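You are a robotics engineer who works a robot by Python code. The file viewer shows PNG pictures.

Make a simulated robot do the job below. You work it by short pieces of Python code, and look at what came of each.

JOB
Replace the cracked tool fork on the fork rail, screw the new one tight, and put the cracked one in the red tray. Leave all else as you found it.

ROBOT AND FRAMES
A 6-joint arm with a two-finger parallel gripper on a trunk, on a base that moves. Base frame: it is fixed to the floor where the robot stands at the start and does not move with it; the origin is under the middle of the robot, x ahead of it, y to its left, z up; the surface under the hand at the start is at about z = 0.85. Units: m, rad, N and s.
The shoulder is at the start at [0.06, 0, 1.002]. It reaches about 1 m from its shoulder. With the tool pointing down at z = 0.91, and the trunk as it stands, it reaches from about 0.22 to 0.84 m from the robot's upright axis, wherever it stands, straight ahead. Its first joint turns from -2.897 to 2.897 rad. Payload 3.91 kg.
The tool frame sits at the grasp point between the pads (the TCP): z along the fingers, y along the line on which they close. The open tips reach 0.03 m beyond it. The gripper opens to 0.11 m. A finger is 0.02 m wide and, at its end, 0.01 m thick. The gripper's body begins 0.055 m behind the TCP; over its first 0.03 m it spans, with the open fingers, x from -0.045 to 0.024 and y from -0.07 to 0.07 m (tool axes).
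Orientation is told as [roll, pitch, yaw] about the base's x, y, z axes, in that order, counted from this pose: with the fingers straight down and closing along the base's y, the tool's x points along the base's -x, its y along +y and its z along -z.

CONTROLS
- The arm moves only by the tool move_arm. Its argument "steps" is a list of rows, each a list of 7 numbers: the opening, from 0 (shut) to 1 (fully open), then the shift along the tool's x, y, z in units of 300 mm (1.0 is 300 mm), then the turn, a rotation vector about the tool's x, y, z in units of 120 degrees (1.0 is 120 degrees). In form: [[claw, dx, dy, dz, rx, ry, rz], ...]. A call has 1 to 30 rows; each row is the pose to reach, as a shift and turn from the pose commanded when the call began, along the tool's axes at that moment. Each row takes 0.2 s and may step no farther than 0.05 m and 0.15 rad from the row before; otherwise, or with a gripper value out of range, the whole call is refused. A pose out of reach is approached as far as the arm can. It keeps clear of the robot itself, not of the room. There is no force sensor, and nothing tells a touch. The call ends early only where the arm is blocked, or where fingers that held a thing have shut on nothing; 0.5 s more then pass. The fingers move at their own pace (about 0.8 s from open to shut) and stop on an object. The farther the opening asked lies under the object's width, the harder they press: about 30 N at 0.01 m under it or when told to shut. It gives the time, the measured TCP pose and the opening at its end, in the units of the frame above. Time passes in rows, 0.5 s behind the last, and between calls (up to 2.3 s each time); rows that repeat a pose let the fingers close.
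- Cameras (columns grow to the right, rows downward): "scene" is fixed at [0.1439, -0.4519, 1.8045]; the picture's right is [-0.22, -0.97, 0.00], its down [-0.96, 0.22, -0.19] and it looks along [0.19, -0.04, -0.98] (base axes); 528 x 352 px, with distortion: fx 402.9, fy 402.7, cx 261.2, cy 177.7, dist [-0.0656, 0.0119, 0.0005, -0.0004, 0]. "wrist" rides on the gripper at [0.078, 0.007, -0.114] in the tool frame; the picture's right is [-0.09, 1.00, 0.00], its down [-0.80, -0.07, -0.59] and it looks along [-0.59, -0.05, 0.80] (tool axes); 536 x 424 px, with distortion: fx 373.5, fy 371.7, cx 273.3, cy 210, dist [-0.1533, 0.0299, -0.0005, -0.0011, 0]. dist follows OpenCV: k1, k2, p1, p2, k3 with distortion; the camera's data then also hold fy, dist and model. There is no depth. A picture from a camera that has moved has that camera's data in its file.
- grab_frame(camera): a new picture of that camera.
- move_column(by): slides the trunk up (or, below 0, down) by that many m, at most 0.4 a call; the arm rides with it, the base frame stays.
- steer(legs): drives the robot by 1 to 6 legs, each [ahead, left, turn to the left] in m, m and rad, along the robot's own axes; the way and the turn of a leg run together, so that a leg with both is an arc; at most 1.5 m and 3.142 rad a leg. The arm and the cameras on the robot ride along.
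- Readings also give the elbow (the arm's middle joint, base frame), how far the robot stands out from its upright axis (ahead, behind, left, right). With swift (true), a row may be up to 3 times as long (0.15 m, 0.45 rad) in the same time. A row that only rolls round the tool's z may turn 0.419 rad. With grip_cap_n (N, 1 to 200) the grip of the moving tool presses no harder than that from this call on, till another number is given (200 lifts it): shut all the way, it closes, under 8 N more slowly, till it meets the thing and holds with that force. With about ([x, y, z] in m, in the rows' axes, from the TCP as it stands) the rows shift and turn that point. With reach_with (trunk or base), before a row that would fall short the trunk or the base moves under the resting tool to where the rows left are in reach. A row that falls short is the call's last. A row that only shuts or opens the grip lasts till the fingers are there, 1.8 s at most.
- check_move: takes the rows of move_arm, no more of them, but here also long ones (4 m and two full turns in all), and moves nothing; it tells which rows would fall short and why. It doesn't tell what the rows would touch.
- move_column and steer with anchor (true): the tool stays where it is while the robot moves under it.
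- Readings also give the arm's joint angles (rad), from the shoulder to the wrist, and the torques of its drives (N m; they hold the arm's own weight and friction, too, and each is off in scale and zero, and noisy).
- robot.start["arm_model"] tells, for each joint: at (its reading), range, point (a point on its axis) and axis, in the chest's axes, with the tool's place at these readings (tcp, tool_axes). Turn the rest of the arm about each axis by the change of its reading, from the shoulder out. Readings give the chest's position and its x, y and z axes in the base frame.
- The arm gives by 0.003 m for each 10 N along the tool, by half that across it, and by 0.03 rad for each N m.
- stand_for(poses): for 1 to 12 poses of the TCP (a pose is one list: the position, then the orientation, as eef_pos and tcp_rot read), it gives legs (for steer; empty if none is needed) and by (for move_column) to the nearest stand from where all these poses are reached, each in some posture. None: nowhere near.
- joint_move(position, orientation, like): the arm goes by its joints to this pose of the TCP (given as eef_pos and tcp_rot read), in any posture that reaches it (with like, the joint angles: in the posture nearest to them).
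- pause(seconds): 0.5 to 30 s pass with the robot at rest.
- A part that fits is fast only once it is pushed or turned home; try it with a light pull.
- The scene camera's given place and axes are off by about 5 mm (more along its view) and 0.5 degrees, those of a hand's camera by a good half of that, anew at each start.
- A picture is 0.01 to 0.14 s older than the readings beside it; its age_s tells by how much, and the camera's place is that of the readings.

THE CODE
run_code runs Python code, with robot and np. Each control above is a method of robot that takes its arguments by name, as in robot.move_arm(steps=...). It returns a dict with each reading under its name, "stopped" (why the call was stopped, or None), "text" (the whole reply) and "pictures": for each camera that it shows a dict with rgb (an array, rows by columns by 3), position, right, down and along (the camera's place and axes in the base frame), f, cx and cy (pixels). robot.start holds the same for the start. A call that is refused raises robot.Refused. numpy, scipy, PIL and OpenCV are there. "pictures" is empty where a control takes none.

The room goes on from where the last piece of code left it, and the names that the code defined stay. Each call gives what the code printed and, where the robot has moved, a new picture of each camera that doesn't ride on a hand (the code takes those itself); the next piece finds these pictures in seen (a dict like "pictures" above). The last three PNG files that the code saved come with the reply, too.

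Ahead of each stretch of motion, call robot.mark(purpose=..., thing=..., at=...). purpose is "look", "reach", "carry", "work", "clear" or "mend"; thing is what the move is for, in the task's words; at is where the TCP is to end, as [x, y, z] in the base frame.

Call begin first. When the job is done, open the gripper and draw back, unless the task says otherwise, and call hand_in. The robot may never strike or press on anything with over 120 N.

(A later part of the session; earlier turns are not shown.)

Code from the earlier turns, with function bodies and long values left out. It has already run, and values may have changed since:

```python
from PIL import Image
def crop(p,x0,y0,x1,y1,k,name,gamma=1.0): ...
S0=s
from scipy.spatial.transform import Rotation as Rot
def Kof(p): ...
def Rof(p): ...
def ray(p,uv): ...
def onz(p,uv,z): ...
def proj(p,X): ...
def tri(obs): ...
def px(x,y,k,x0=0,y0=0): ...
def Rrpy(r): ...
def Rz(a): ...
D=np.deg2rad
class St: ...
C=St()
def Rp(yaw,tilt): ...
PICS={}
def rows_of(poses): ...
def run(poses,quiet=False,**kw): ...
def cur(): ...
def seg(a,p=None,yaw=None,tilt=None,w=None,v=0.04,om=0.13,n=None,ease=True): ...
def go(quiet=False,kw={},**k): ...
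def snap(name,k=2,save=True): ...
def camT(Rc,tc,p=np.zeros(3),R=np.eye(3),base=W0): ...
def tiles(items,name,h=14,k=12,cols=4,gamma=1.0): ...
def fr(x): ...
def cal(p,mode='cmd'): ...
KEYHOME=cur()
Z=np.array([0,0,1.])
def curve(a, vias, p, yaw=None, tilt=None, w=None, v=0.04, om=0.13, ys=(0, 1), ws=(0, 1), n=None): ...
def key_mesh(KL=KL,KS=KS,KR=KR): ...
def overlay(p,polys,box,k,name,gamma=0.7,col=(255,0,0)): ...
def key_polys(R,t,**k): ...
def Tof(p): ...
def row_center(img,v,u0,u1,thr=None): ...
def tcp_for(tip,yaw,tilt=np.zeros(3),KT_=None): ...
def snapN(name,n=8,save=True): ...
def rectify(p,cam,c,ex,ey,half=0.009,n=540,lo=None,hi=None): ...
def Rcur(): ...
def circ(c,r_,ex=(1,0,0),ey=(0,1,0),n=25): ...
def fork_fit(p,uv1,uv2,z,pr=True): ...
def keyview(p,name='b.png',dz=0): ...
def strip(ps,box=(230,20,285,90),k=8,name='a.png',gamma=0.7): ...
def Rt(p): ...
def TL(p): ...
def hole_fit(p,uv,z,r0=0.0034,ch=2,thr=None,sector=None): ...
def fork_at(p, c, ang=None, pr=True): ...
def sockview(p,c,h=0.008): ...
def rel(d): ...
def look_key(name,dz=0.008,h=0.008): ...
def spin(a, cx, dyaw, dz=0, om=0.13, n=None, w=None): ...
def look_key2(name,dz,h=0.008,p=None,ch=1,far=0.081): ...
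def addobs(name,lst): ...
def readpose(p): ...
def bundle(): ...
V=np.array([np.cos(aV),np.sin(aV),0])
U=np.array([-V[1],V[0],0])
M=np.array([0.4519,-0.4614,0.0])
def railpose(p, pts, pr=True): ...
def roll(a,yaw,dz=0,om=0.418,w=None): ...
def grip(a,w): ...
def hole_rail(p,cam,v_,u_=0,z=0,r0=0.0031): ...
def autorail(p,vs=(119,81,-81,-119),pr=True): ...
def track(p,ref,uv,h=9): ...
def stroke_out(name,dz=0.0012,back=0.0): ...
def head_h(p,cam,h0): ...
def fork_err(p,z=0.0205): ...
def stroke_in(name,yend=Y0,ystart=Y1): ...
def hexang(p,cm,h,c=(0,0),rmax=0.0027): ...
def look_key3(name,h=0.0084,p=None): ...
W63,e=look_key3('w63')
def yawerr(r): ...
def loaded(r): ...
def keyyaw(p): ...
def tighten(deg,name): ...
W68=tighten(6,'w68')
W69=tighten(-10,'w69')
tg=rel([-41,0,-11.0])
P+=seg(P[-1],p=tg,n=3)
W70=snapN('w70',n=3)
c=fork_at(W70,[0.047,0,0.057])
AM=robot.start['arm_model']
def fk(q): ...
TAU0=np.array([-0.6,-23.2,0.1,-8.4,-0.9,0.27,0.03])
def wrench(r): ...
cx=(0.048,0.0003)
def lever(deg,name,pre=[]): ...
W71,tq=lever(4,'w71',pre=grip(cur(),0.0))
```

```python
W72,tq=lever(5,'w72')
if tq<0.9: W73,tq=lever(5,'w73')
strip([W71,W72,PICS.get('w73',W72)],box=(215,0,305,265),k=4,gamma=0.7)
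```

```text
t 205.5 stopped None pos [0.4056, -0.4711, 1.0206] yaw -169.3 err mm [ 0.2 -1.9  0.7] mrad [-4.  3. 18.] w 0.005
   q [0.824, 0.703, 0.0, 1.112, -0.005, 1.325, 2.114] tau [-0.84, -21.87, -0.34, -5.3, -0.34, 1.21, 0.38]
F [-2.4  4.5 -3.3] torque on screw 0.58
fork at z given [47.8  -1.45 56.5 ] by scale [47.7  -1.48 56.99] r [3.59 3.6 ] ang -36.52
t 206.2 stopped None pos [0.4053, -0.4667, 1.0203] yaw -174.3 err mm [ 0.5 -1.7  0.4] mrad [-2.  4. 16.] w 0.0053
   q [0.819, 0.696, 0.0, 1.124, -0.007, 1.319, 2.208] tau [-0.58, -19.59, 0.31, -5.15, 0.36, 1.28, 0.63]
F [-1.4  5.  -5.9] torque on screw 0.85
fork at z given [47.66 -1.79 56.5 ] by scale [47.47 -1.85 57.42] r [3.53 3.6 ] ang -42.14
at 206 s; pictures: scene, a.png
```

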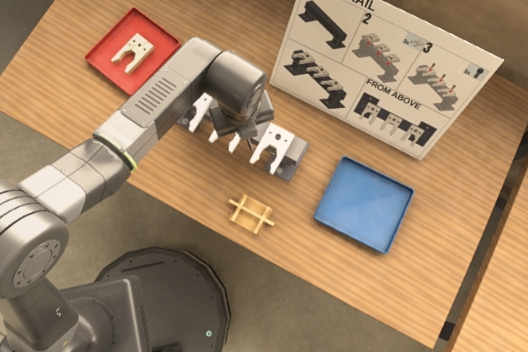

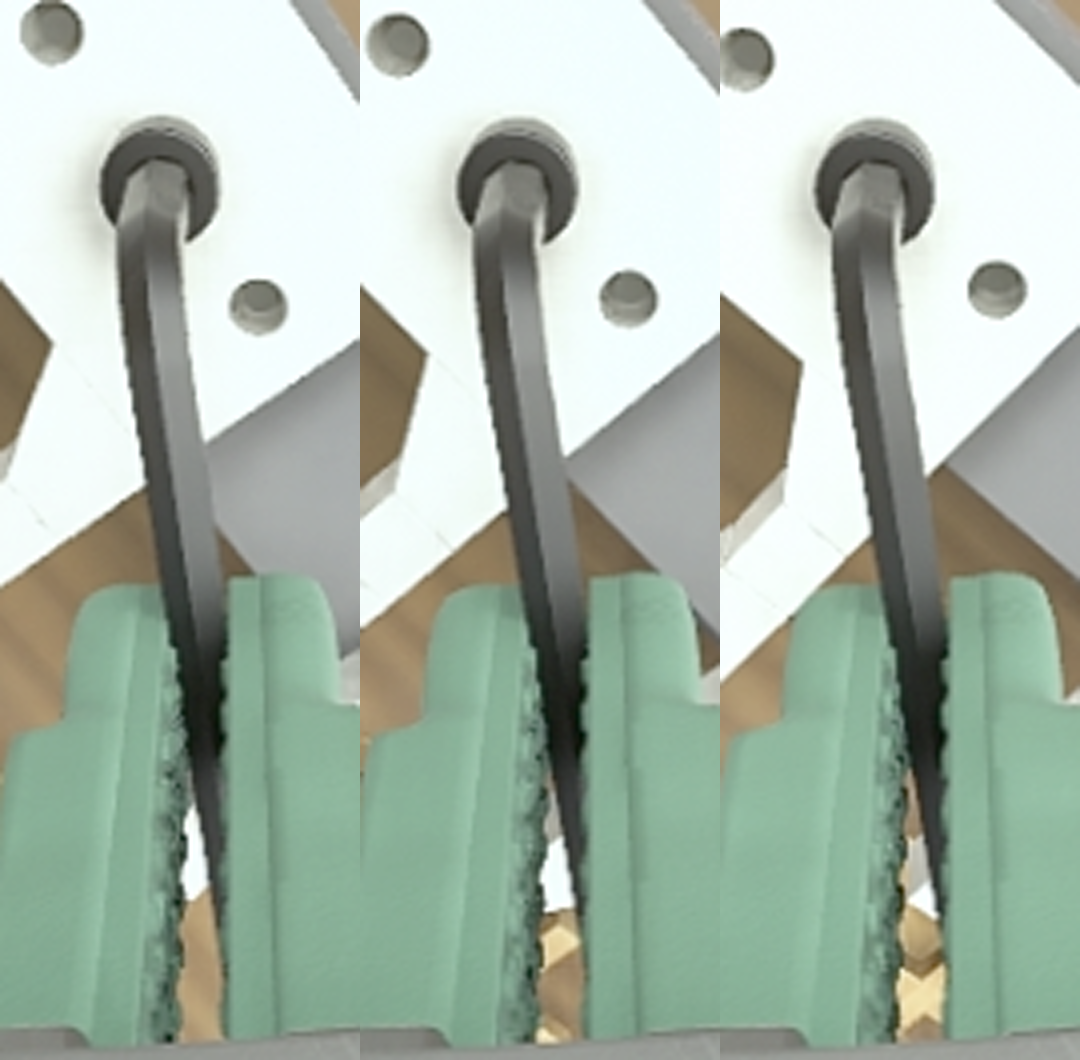

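```python
def lever2(deg,name,lead):
    global cx
    a=(rel([0,-lead,0]),C.yaw,C.tilt,0.0);cx=(cx[0],cx[1]+lead*1e-3)
    r=run(spin(a,cx,D(-deg),n=3));p=snapN(name,n=2,save=False);w_,tq=wrench(r);print('F',np.round(w_[:3],1),'torque on screw %.2f'%tq)
    fork_at(p,[0.0475,-0.0015,0.057]);return p,tq
W74,tq=lever2(8,'w74',1.4)
strip([W72,W73,W74],box=(200,0,315,265),k=4,gamma=0.7)
```

```text
t 207.3 stopped None pos [0.4042, -0.4604, 1.0208] yaw -182.3 err mm [-0.5 -3.5  0.9] mrad [-11.   2.  12.] w 0.0051
   q [0.808, 0.677, 0.0, 1.155, -0.01, 1.299, 2.365] tau [-4.16, -21.3, 0.06, -4.38, 1.08, 2.0, 0.44]
F [-0.1 11.4 -3.5] torque on screw 0.95
fork at z given [47.46 -1.95 57.  ] by scale [47.34 -1.99 57.62] r [3.59 3.6 ] ang -50.35
at 207 s; pictures: scene, a.png
```

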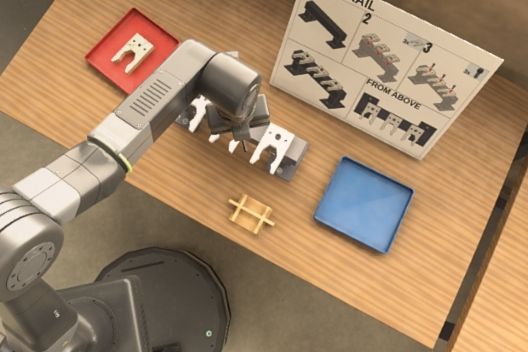

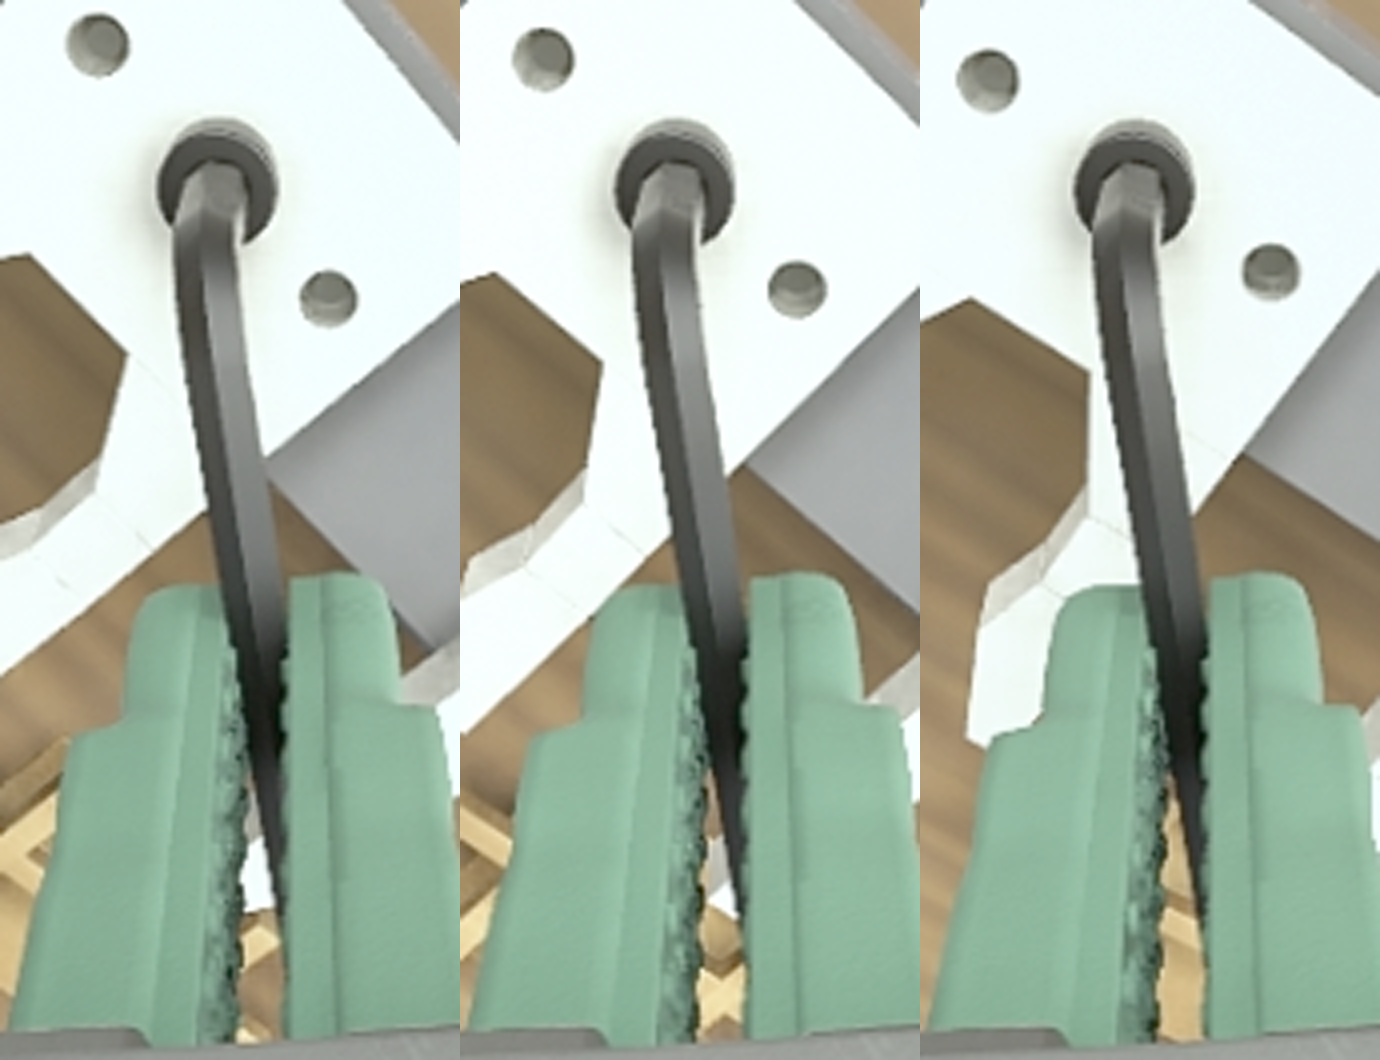

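```python
W75,tq=lever2(12,'w75',1.6)
strip([W73,W74,W75],box=(200,0,315,265),k=4,gamma=0.7)
```

```text
t 208.2 stopped None pos [0.4059, -0.4511, 1.0214] yaw -194.3 err mm [-1.  -5.6  1.5] mrad [-16.  -1.  17.] w 0.0053
   q [0.794, 0.66, 0.0, 1.185, -0.012, 1.281, 2.583] tau [-5.33, -20.31, 0.96, -3.03, 1.99, 2.62, 0.52]
F [ 0.  15.6 -5.1] torque on screw 1.21
fork at z given [47.23 -2.19 57.  ] by scale [47.06 -2.25 57.85] r [3.55 3.59] ang -61.95
at 208 s; pictures: scene, a.png
```

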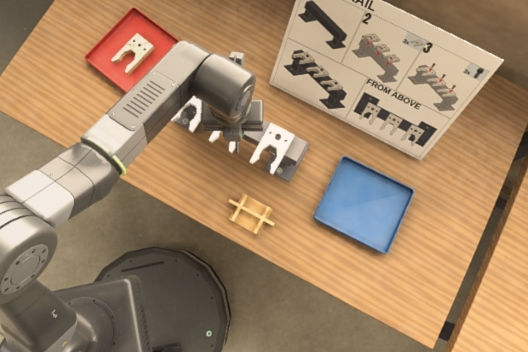

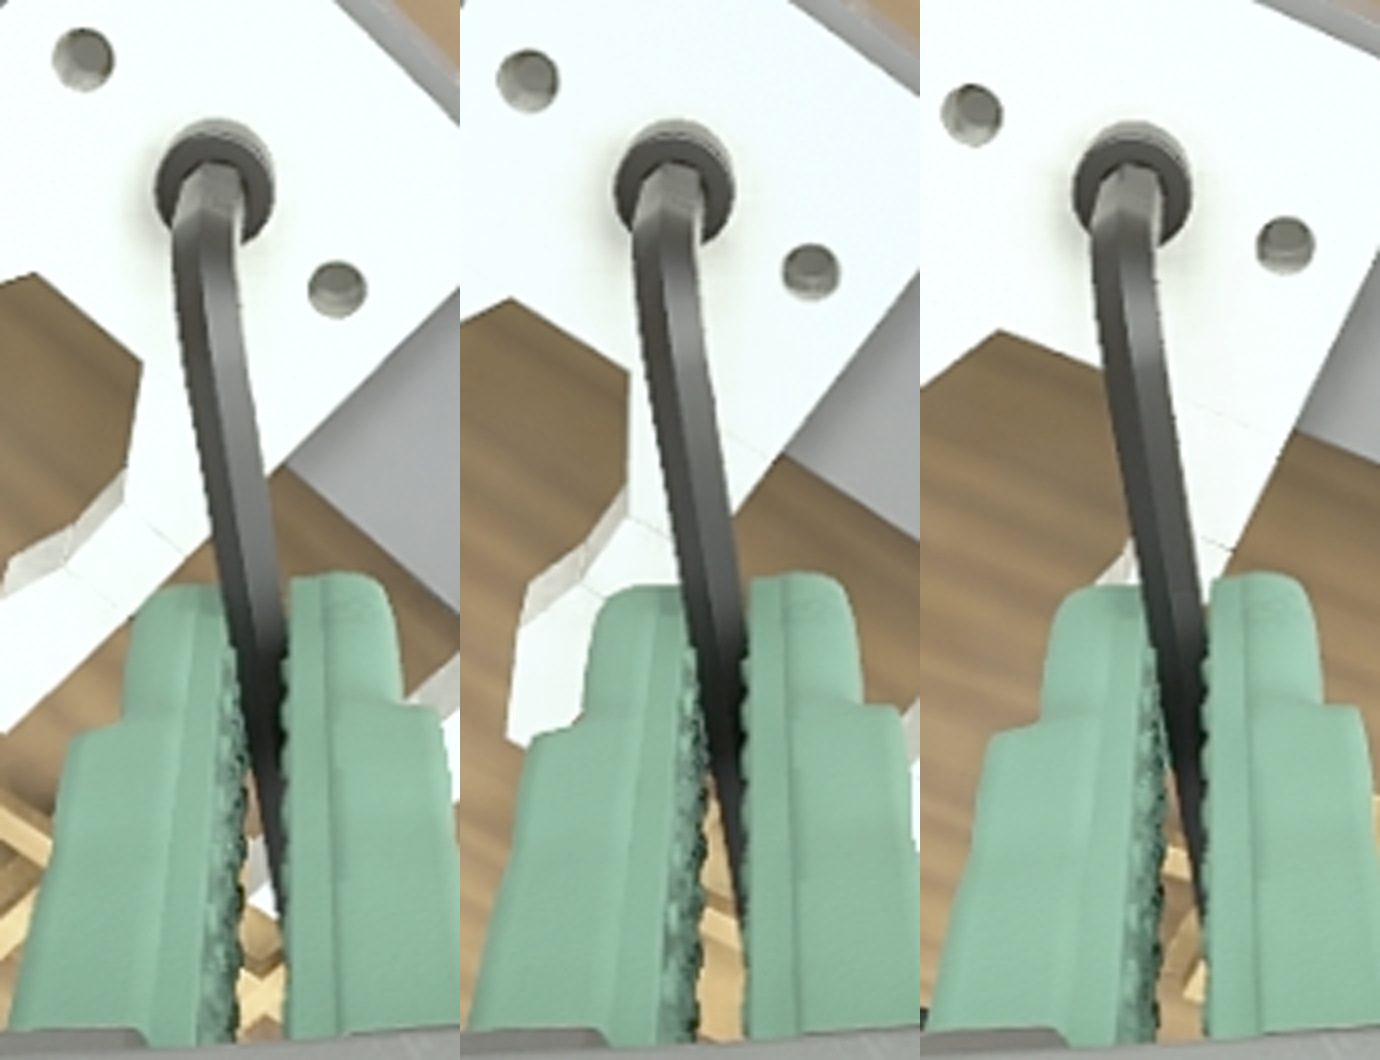

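```python
KT=np.array([0.0477,0.0,0.054])
yk=D(-188.5);p0=tcp_for(M,yk);p0[2]=C.p[2]+0.0005
robot.mark(purpose='carry',thing='hex key',at=list(KEYHOME[0]))
P=seg(cur(),p=p0,yaw=yk,n=2)
r=run(P);print(wrench(r))
r=go(p=C.p+0.009*Z,n=3);print(wrench(r))
W76=snapN('w76',n=3)
fork_at(W76,[0.0477,0,0.066])
```

```text
t 209.1 stopped None pos [0.4048, -0.4526, 1.0215] yaw -188.5 err mm [0.1 1.7 1.1] mrad [-1. -8.  4.] w 0.0049
   q [0.808, 0.672, 0.0, 1.166, 0.003, 1.297, 2.478] tau [0.32, -20.49, 0.08, -7.9, -1.38, 0.76, 0.02]
(array([-2.3656, -0.8894, -2.2804,  0.0604,  0.2061,  0.0187]), np.float64(-0.0849659513602953))
t 210.6 stopped None pos [0.4045, -0.454, 1.0292] yaw -188.5 err mm [-0.2  0.3 -0.2] mrad [1. 1. 1.] w 0.0049
   q [0.805, 0.667, 0.0, 1.148, -0.002, 1.326, 2.484] tau [-0.58, -22.67, -0.09, -8.14, -0.98, 0.2, 0.02]
(array([-0.0272, -0.4912, -0.9351, -0.0245,  0.0272,  0.0129]), np.float64(-0.036299761698703324))
fork at z given [47.97 -0.8  66.  ] by scale [48.09 -0.77 65.4 ] r [3.56 3.55] ang -57.24
at 211 s; pictures: scene, w76.png
```

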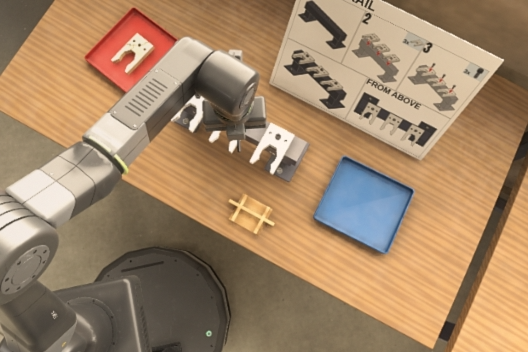

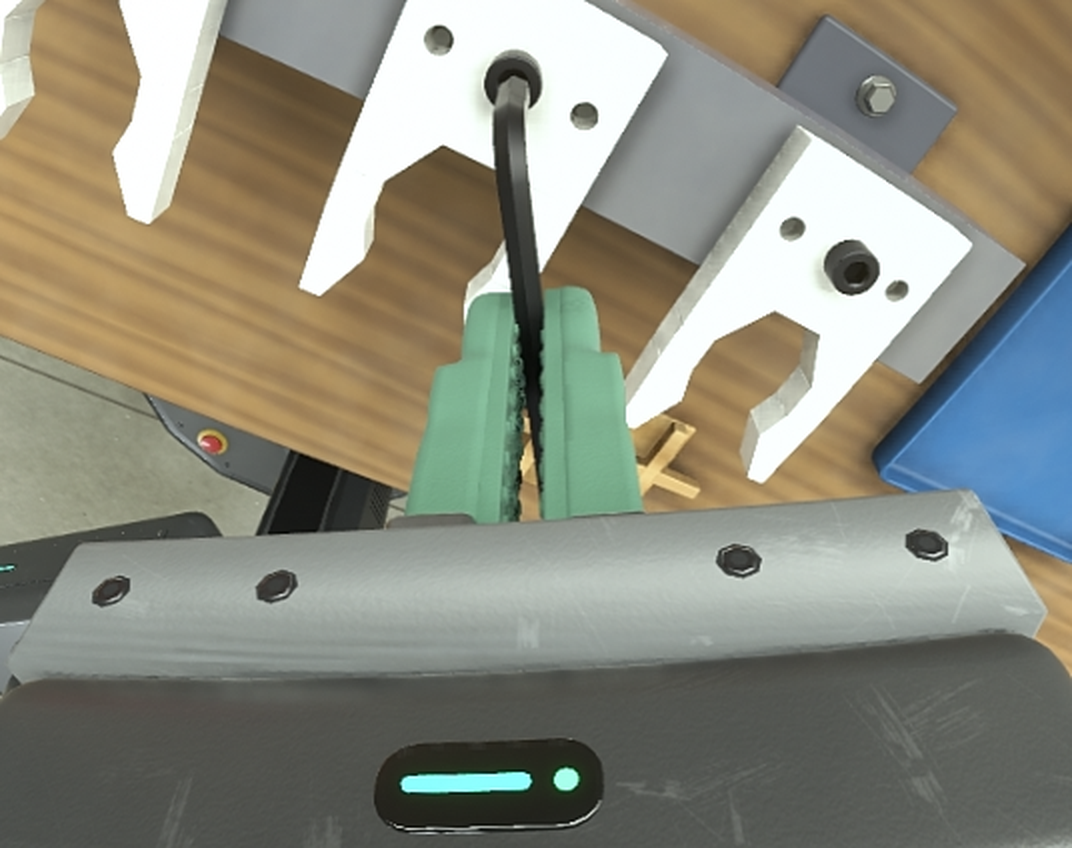

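```python
Rl=Rot.from_euler('x',D(20))*Rot.from_euler('y',D(15.9));tl=Rl.as_rotvec();yk=D(-120)
A_=np.array([-0.043,0,0.0294]);B_=np.array([0.0443,0,0.0542])
mid=np.array([0.5525,-0.0945,0.8515])
KD=mid-Rp(yk,tl)@((A_+B_)/2);print(KD)
for nm,pt in dict(A=A_,B=B_,f1=[-.01,.0127,.03],f2=[-.01,.03,.03],body=[-.045,.07,-.055],cam=[.09,.02,-.10]).items(): print(nm,KD+Rp(yk,tl)@np.array(pt))
P=curve(cur(),[C.p+0.03*Z+0.03*U,M+0.13*U+0.16*V+1.07*Z,KD+0.14*Z],KD+0.012*Z,yaw=yk,tilt=tl,v=0.04,om=0.14,ys=(0.08,0.9))
for p in P: 
    t_=p[0]+Rp(p[1],p[2])@KT-M;print(np.round([t_@U,t_@V,t_[2]],4))
print(robot.check_move(steps=rows_of(P+seg(P[-1],p=KD,n=2)))['text'])
robot.mark(purpose='carry',thing='hex key',at=list(KD))
r=run(P)
W77=snapN('w77',n=2)
```

```text
[ 0.5583 -0.1118  0.8891]
A [ 0.5298 -0.1338  0.8515]
B [ 0.5752 -0.0552  0.8515]
f1 [ 0.5586 -0.1136  0.8551]
f2 [ 0.5727 -0.1217  0.8492]
body [ 0.5981 -0.2022  0.9033]
cam [ 0.64   -0.0906  0.9958]
[0.013  0.0097 0.9858]
[0.0309 0.0427 0.9945]
[0.0458 0.0775 0.9988]
[0.0598 0.1126 1.0007]
[0.0734 0.1476 1.0009]
[0.0868 0.1822 0.9993]
[0.0999 0.2161 0.9959]
[0.1128 0.2491 0.9905]
[0.1254 0.2808 0.9828]
[0.1375 0.3108 0.9722]
[0.149  0.3383 0.9581]
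[0.1596 0.3619 0.9394]
[0.169  0.3792 0.9157]
[0.1721 0.3903 0.8804]
[0.1722 0.3913 0.8646]
every row is in reach
t 214.2 stopped None pos [0.5575, -0.1116, 0.9006] yaw -120.0 err mm [-0.8  0.2 -0.5] mrad [ 3. -1.  1.] w 0.0049
   q [0.243, 0.826, 0.0, 1.265, 0.375, 1.326, 1.758] tau [-0.58, -23.84, 0.15, -6.55, -0.53, 0.51, -0.01]
at 214 s; pictures: scene, w77.png
```

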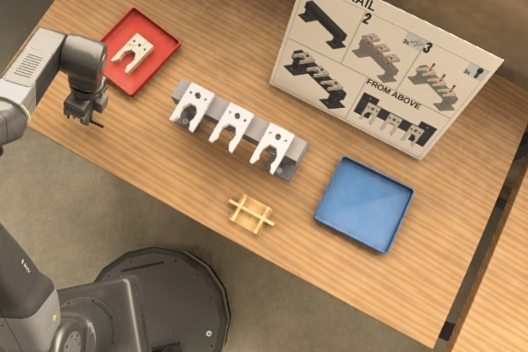

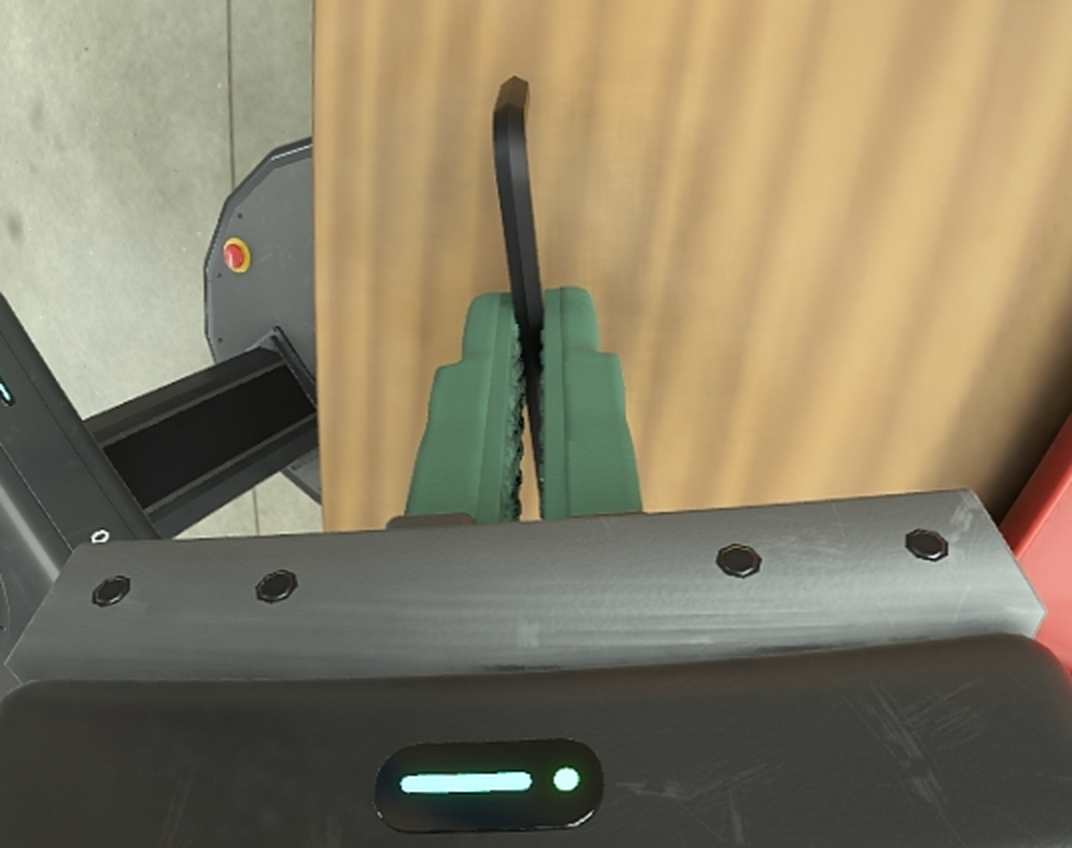

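```python
r=go(p=KD-0.0005*Z,n=3)
robot.mark(purpose='clear',thing='hex key',at=list(KD+0.12*Z))
a=cur()
P=[(a[0],a[1],a[2],0.012),(a[0],a[1],a[2],0.018),(a[0]+0.0007*Z,a[1],a[2],0.024),(a[0]+0.0017*Z,a[1],a[2],0.030),(a[0]+0.004*Z,a[1],a[2],0.038)]
r=run(P)
W78=snapN('w78',n=2)
```

```text
t 215.1 stopped None pos [0.5576, -0.1114, 0.8879] yaw -120.0 err mm [-0.7  0.4 -0.7] mrad [ 4.  1. -1.] w 0.0049
   q [0.243, 0.845, 0.0, 1.272, 0.377, 1.304, 1.749] tau [-0.82, -23.49, 0.66, -6.73, -0.4, 0.4, -0.04]
t 217.0 stopped None pos [0.5576, -0.1113, 0.8931] yaw -120.0 err mm [-0.7  0.5  0.5] mrad [ 1. -4.  1.] w 0.0378
   q [0.243, 0.838, 0.0, 1.272, 0.379, 1.307, 1.747] tau [-0.17, -23.32, 0.24, -6.54, -0.53, 0.63, 0.06]
at 217 s; pictures: scene, w78.png
```

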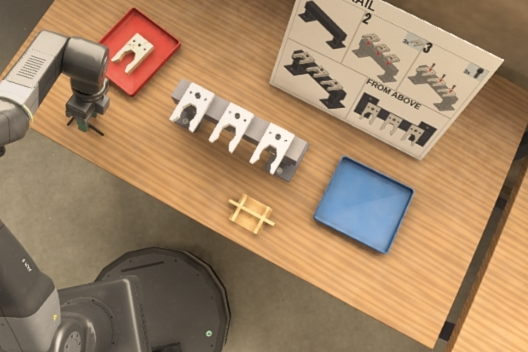

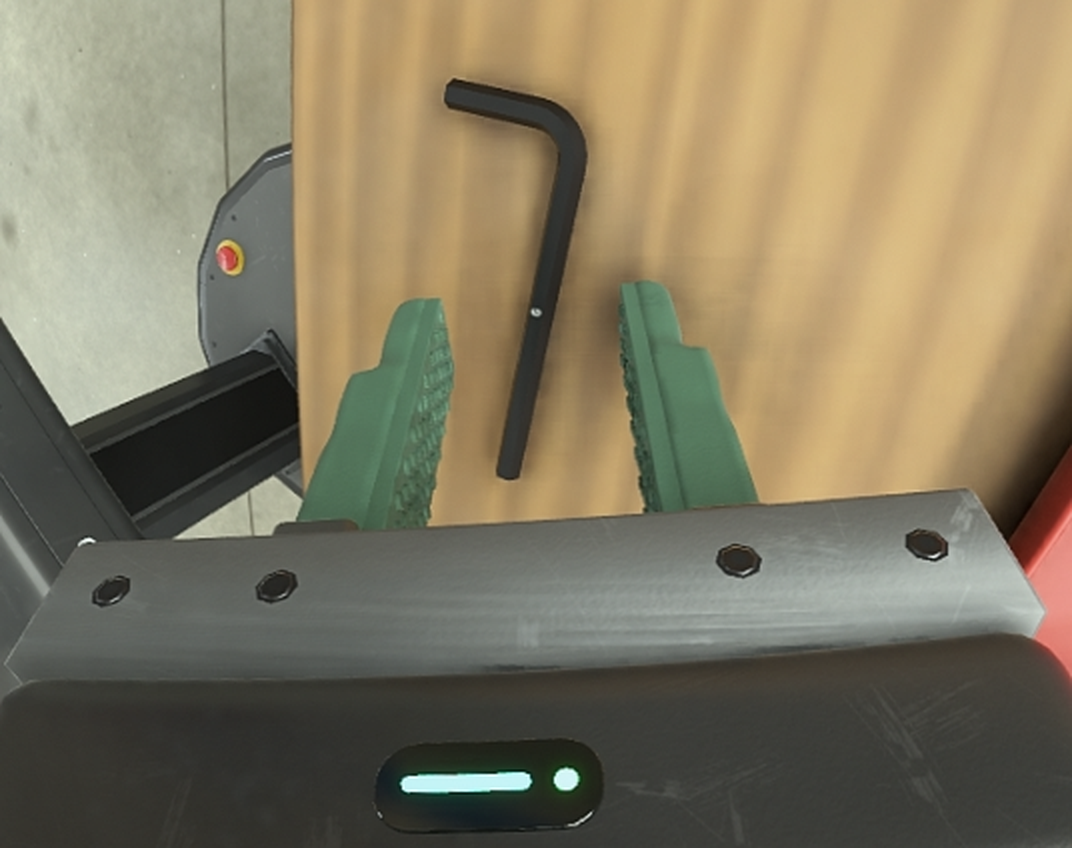

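```python
tg=np.array([0.51,-0.08,1.06])
robot.mark(purpose='clear',thing='hex key',at=list(tg))
r=run(curve(cur(),[C.p+0.09*Z],tg,tilt=[0,0,0],w=0.11,v=0.04,ys=(0.1,1),ws=(0.2,0.9)))
S9=robot.grab_frame(camera='scene')['pictures']['scene']
Image.fromarray(S9['rgb']).resize((1584,1056),Image.LANCZOS).save('a.png')
Image.fromarray(((S9['rgb'].astype(int)+S0['rgb'])//2).astype(np.uint8)).resize((1584,1056),Image.LANCZOS).save('b.png')
```

```text
t 219.2 stopped None pos [0.5093, -0.0804, 1.0585] yaw -120.0 err mm [-0.7 -0.4 -1.5] mrad [ 0.  2. -4.] w 0.11
   q [0.031, 0.398, 0.0, 1.468, 0.0, 1.278, 2.066] tau [-0.15, -15.27, -0.17, -7.31, -0.73, 0.04, 0.02]
at 219 s; pictures: scene, a.png, b.png
```

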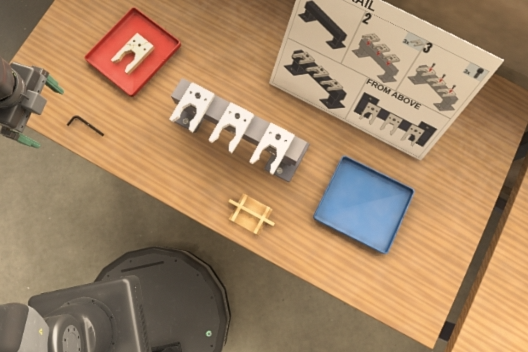

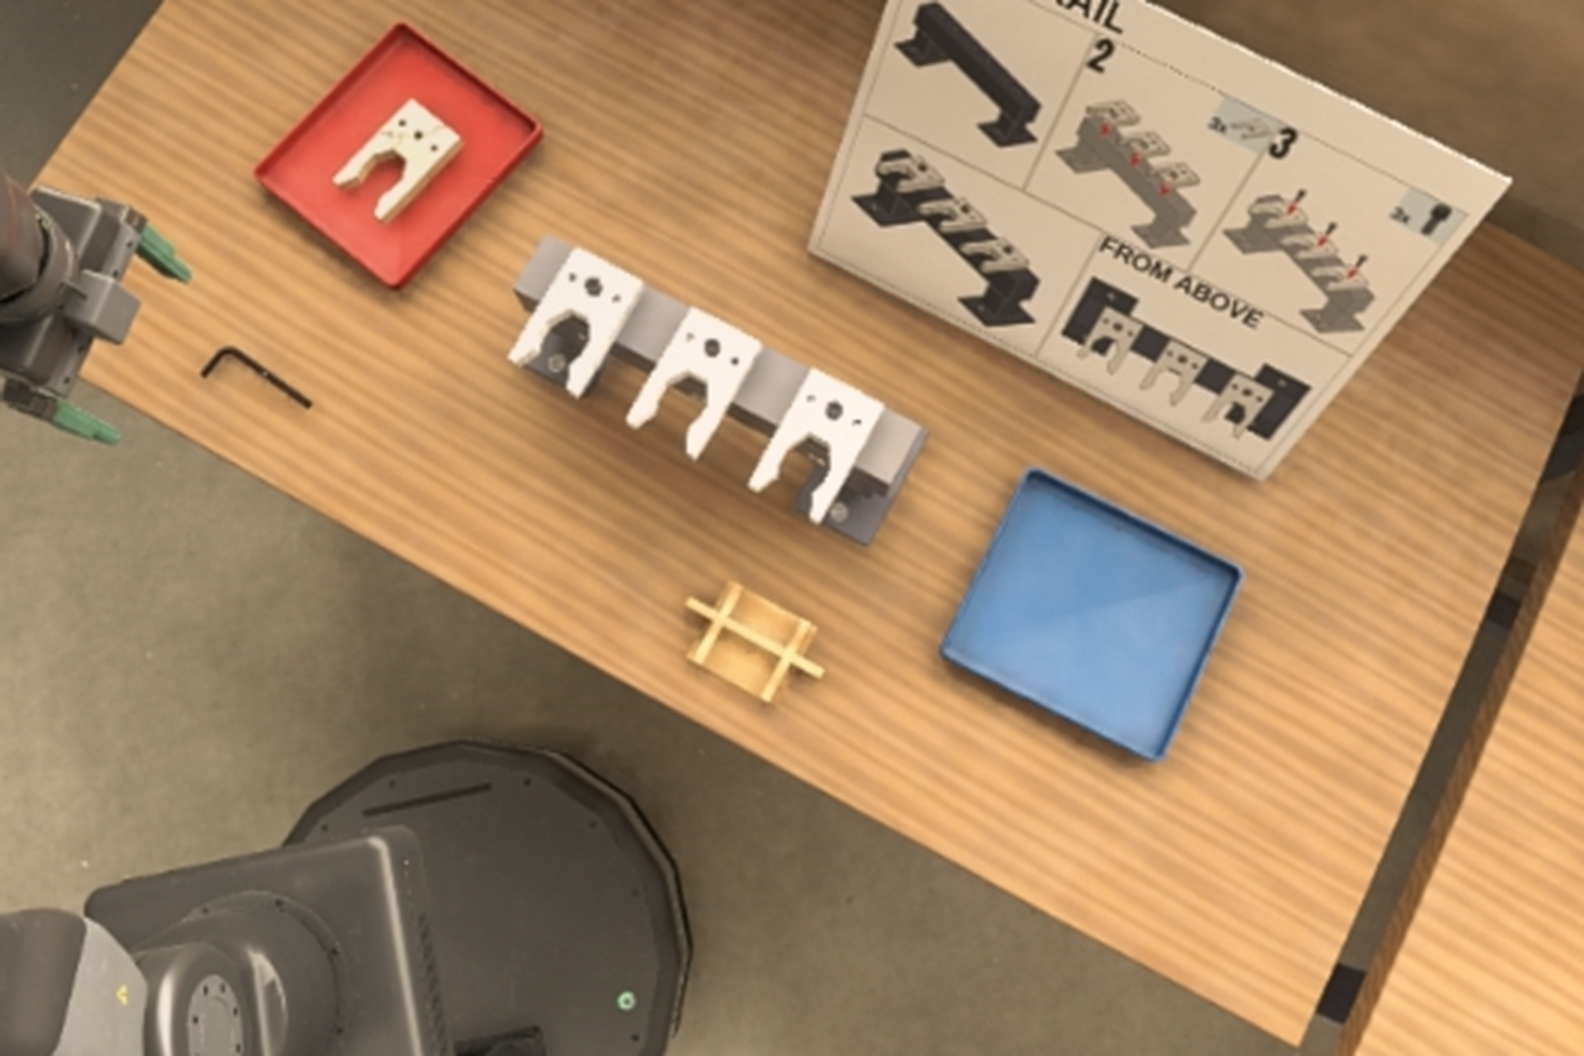

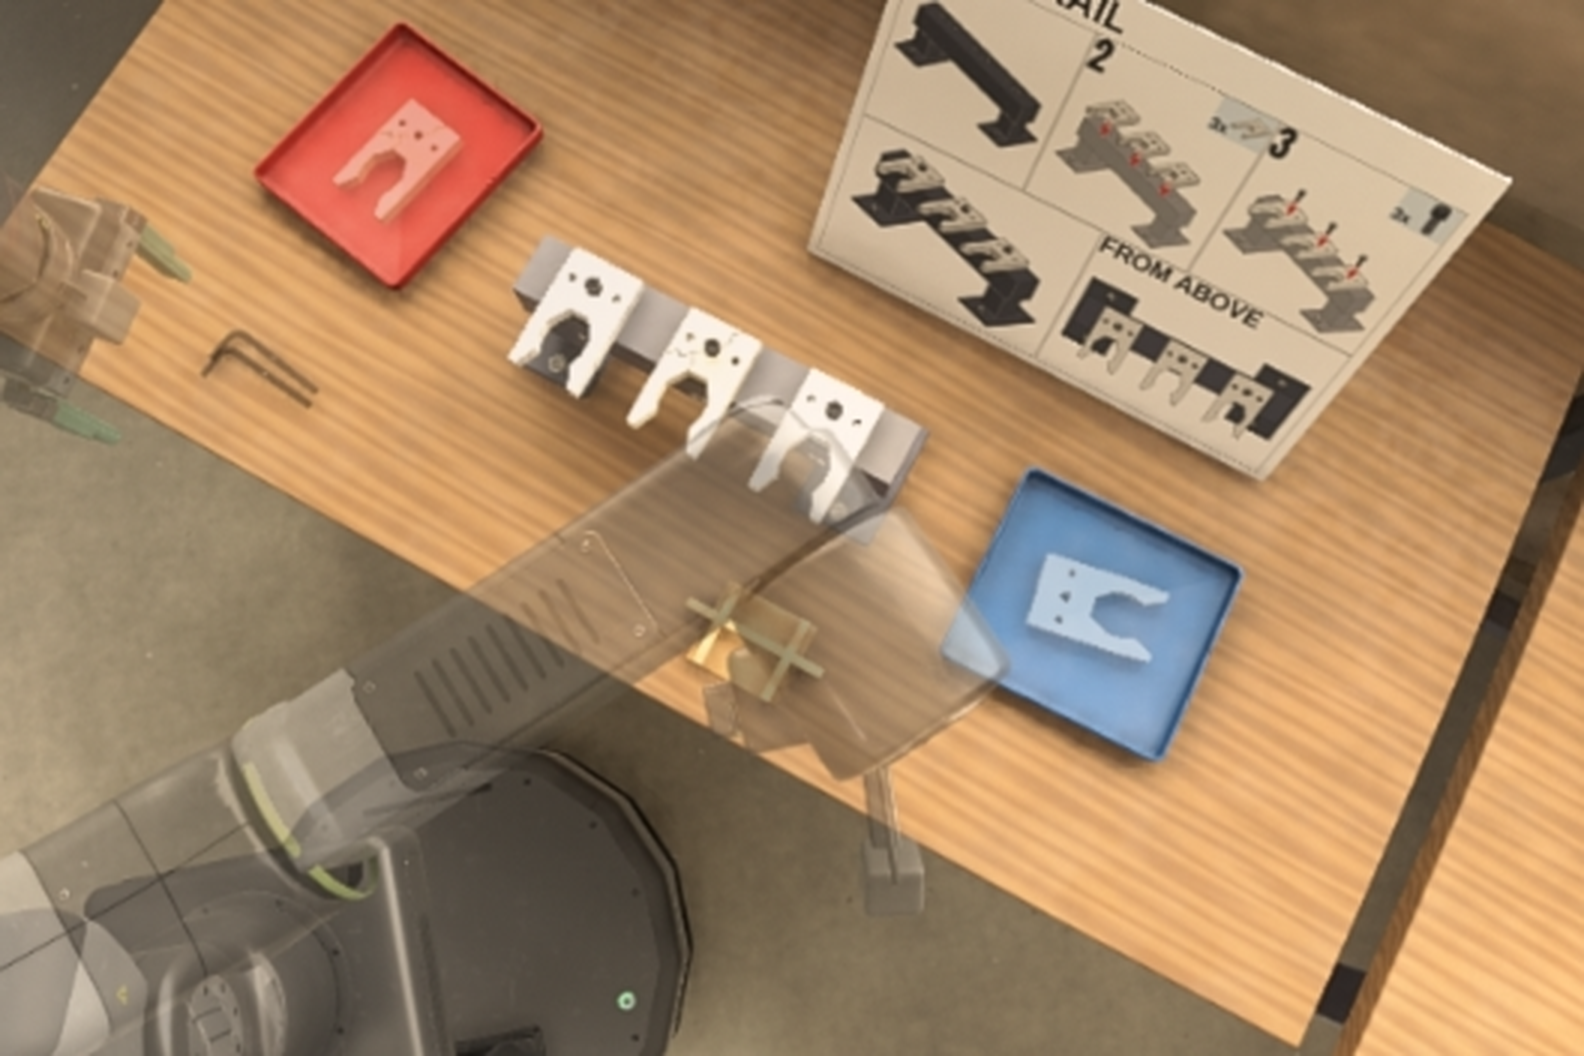

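Request:
hand_in()

```text
Handed in.
```

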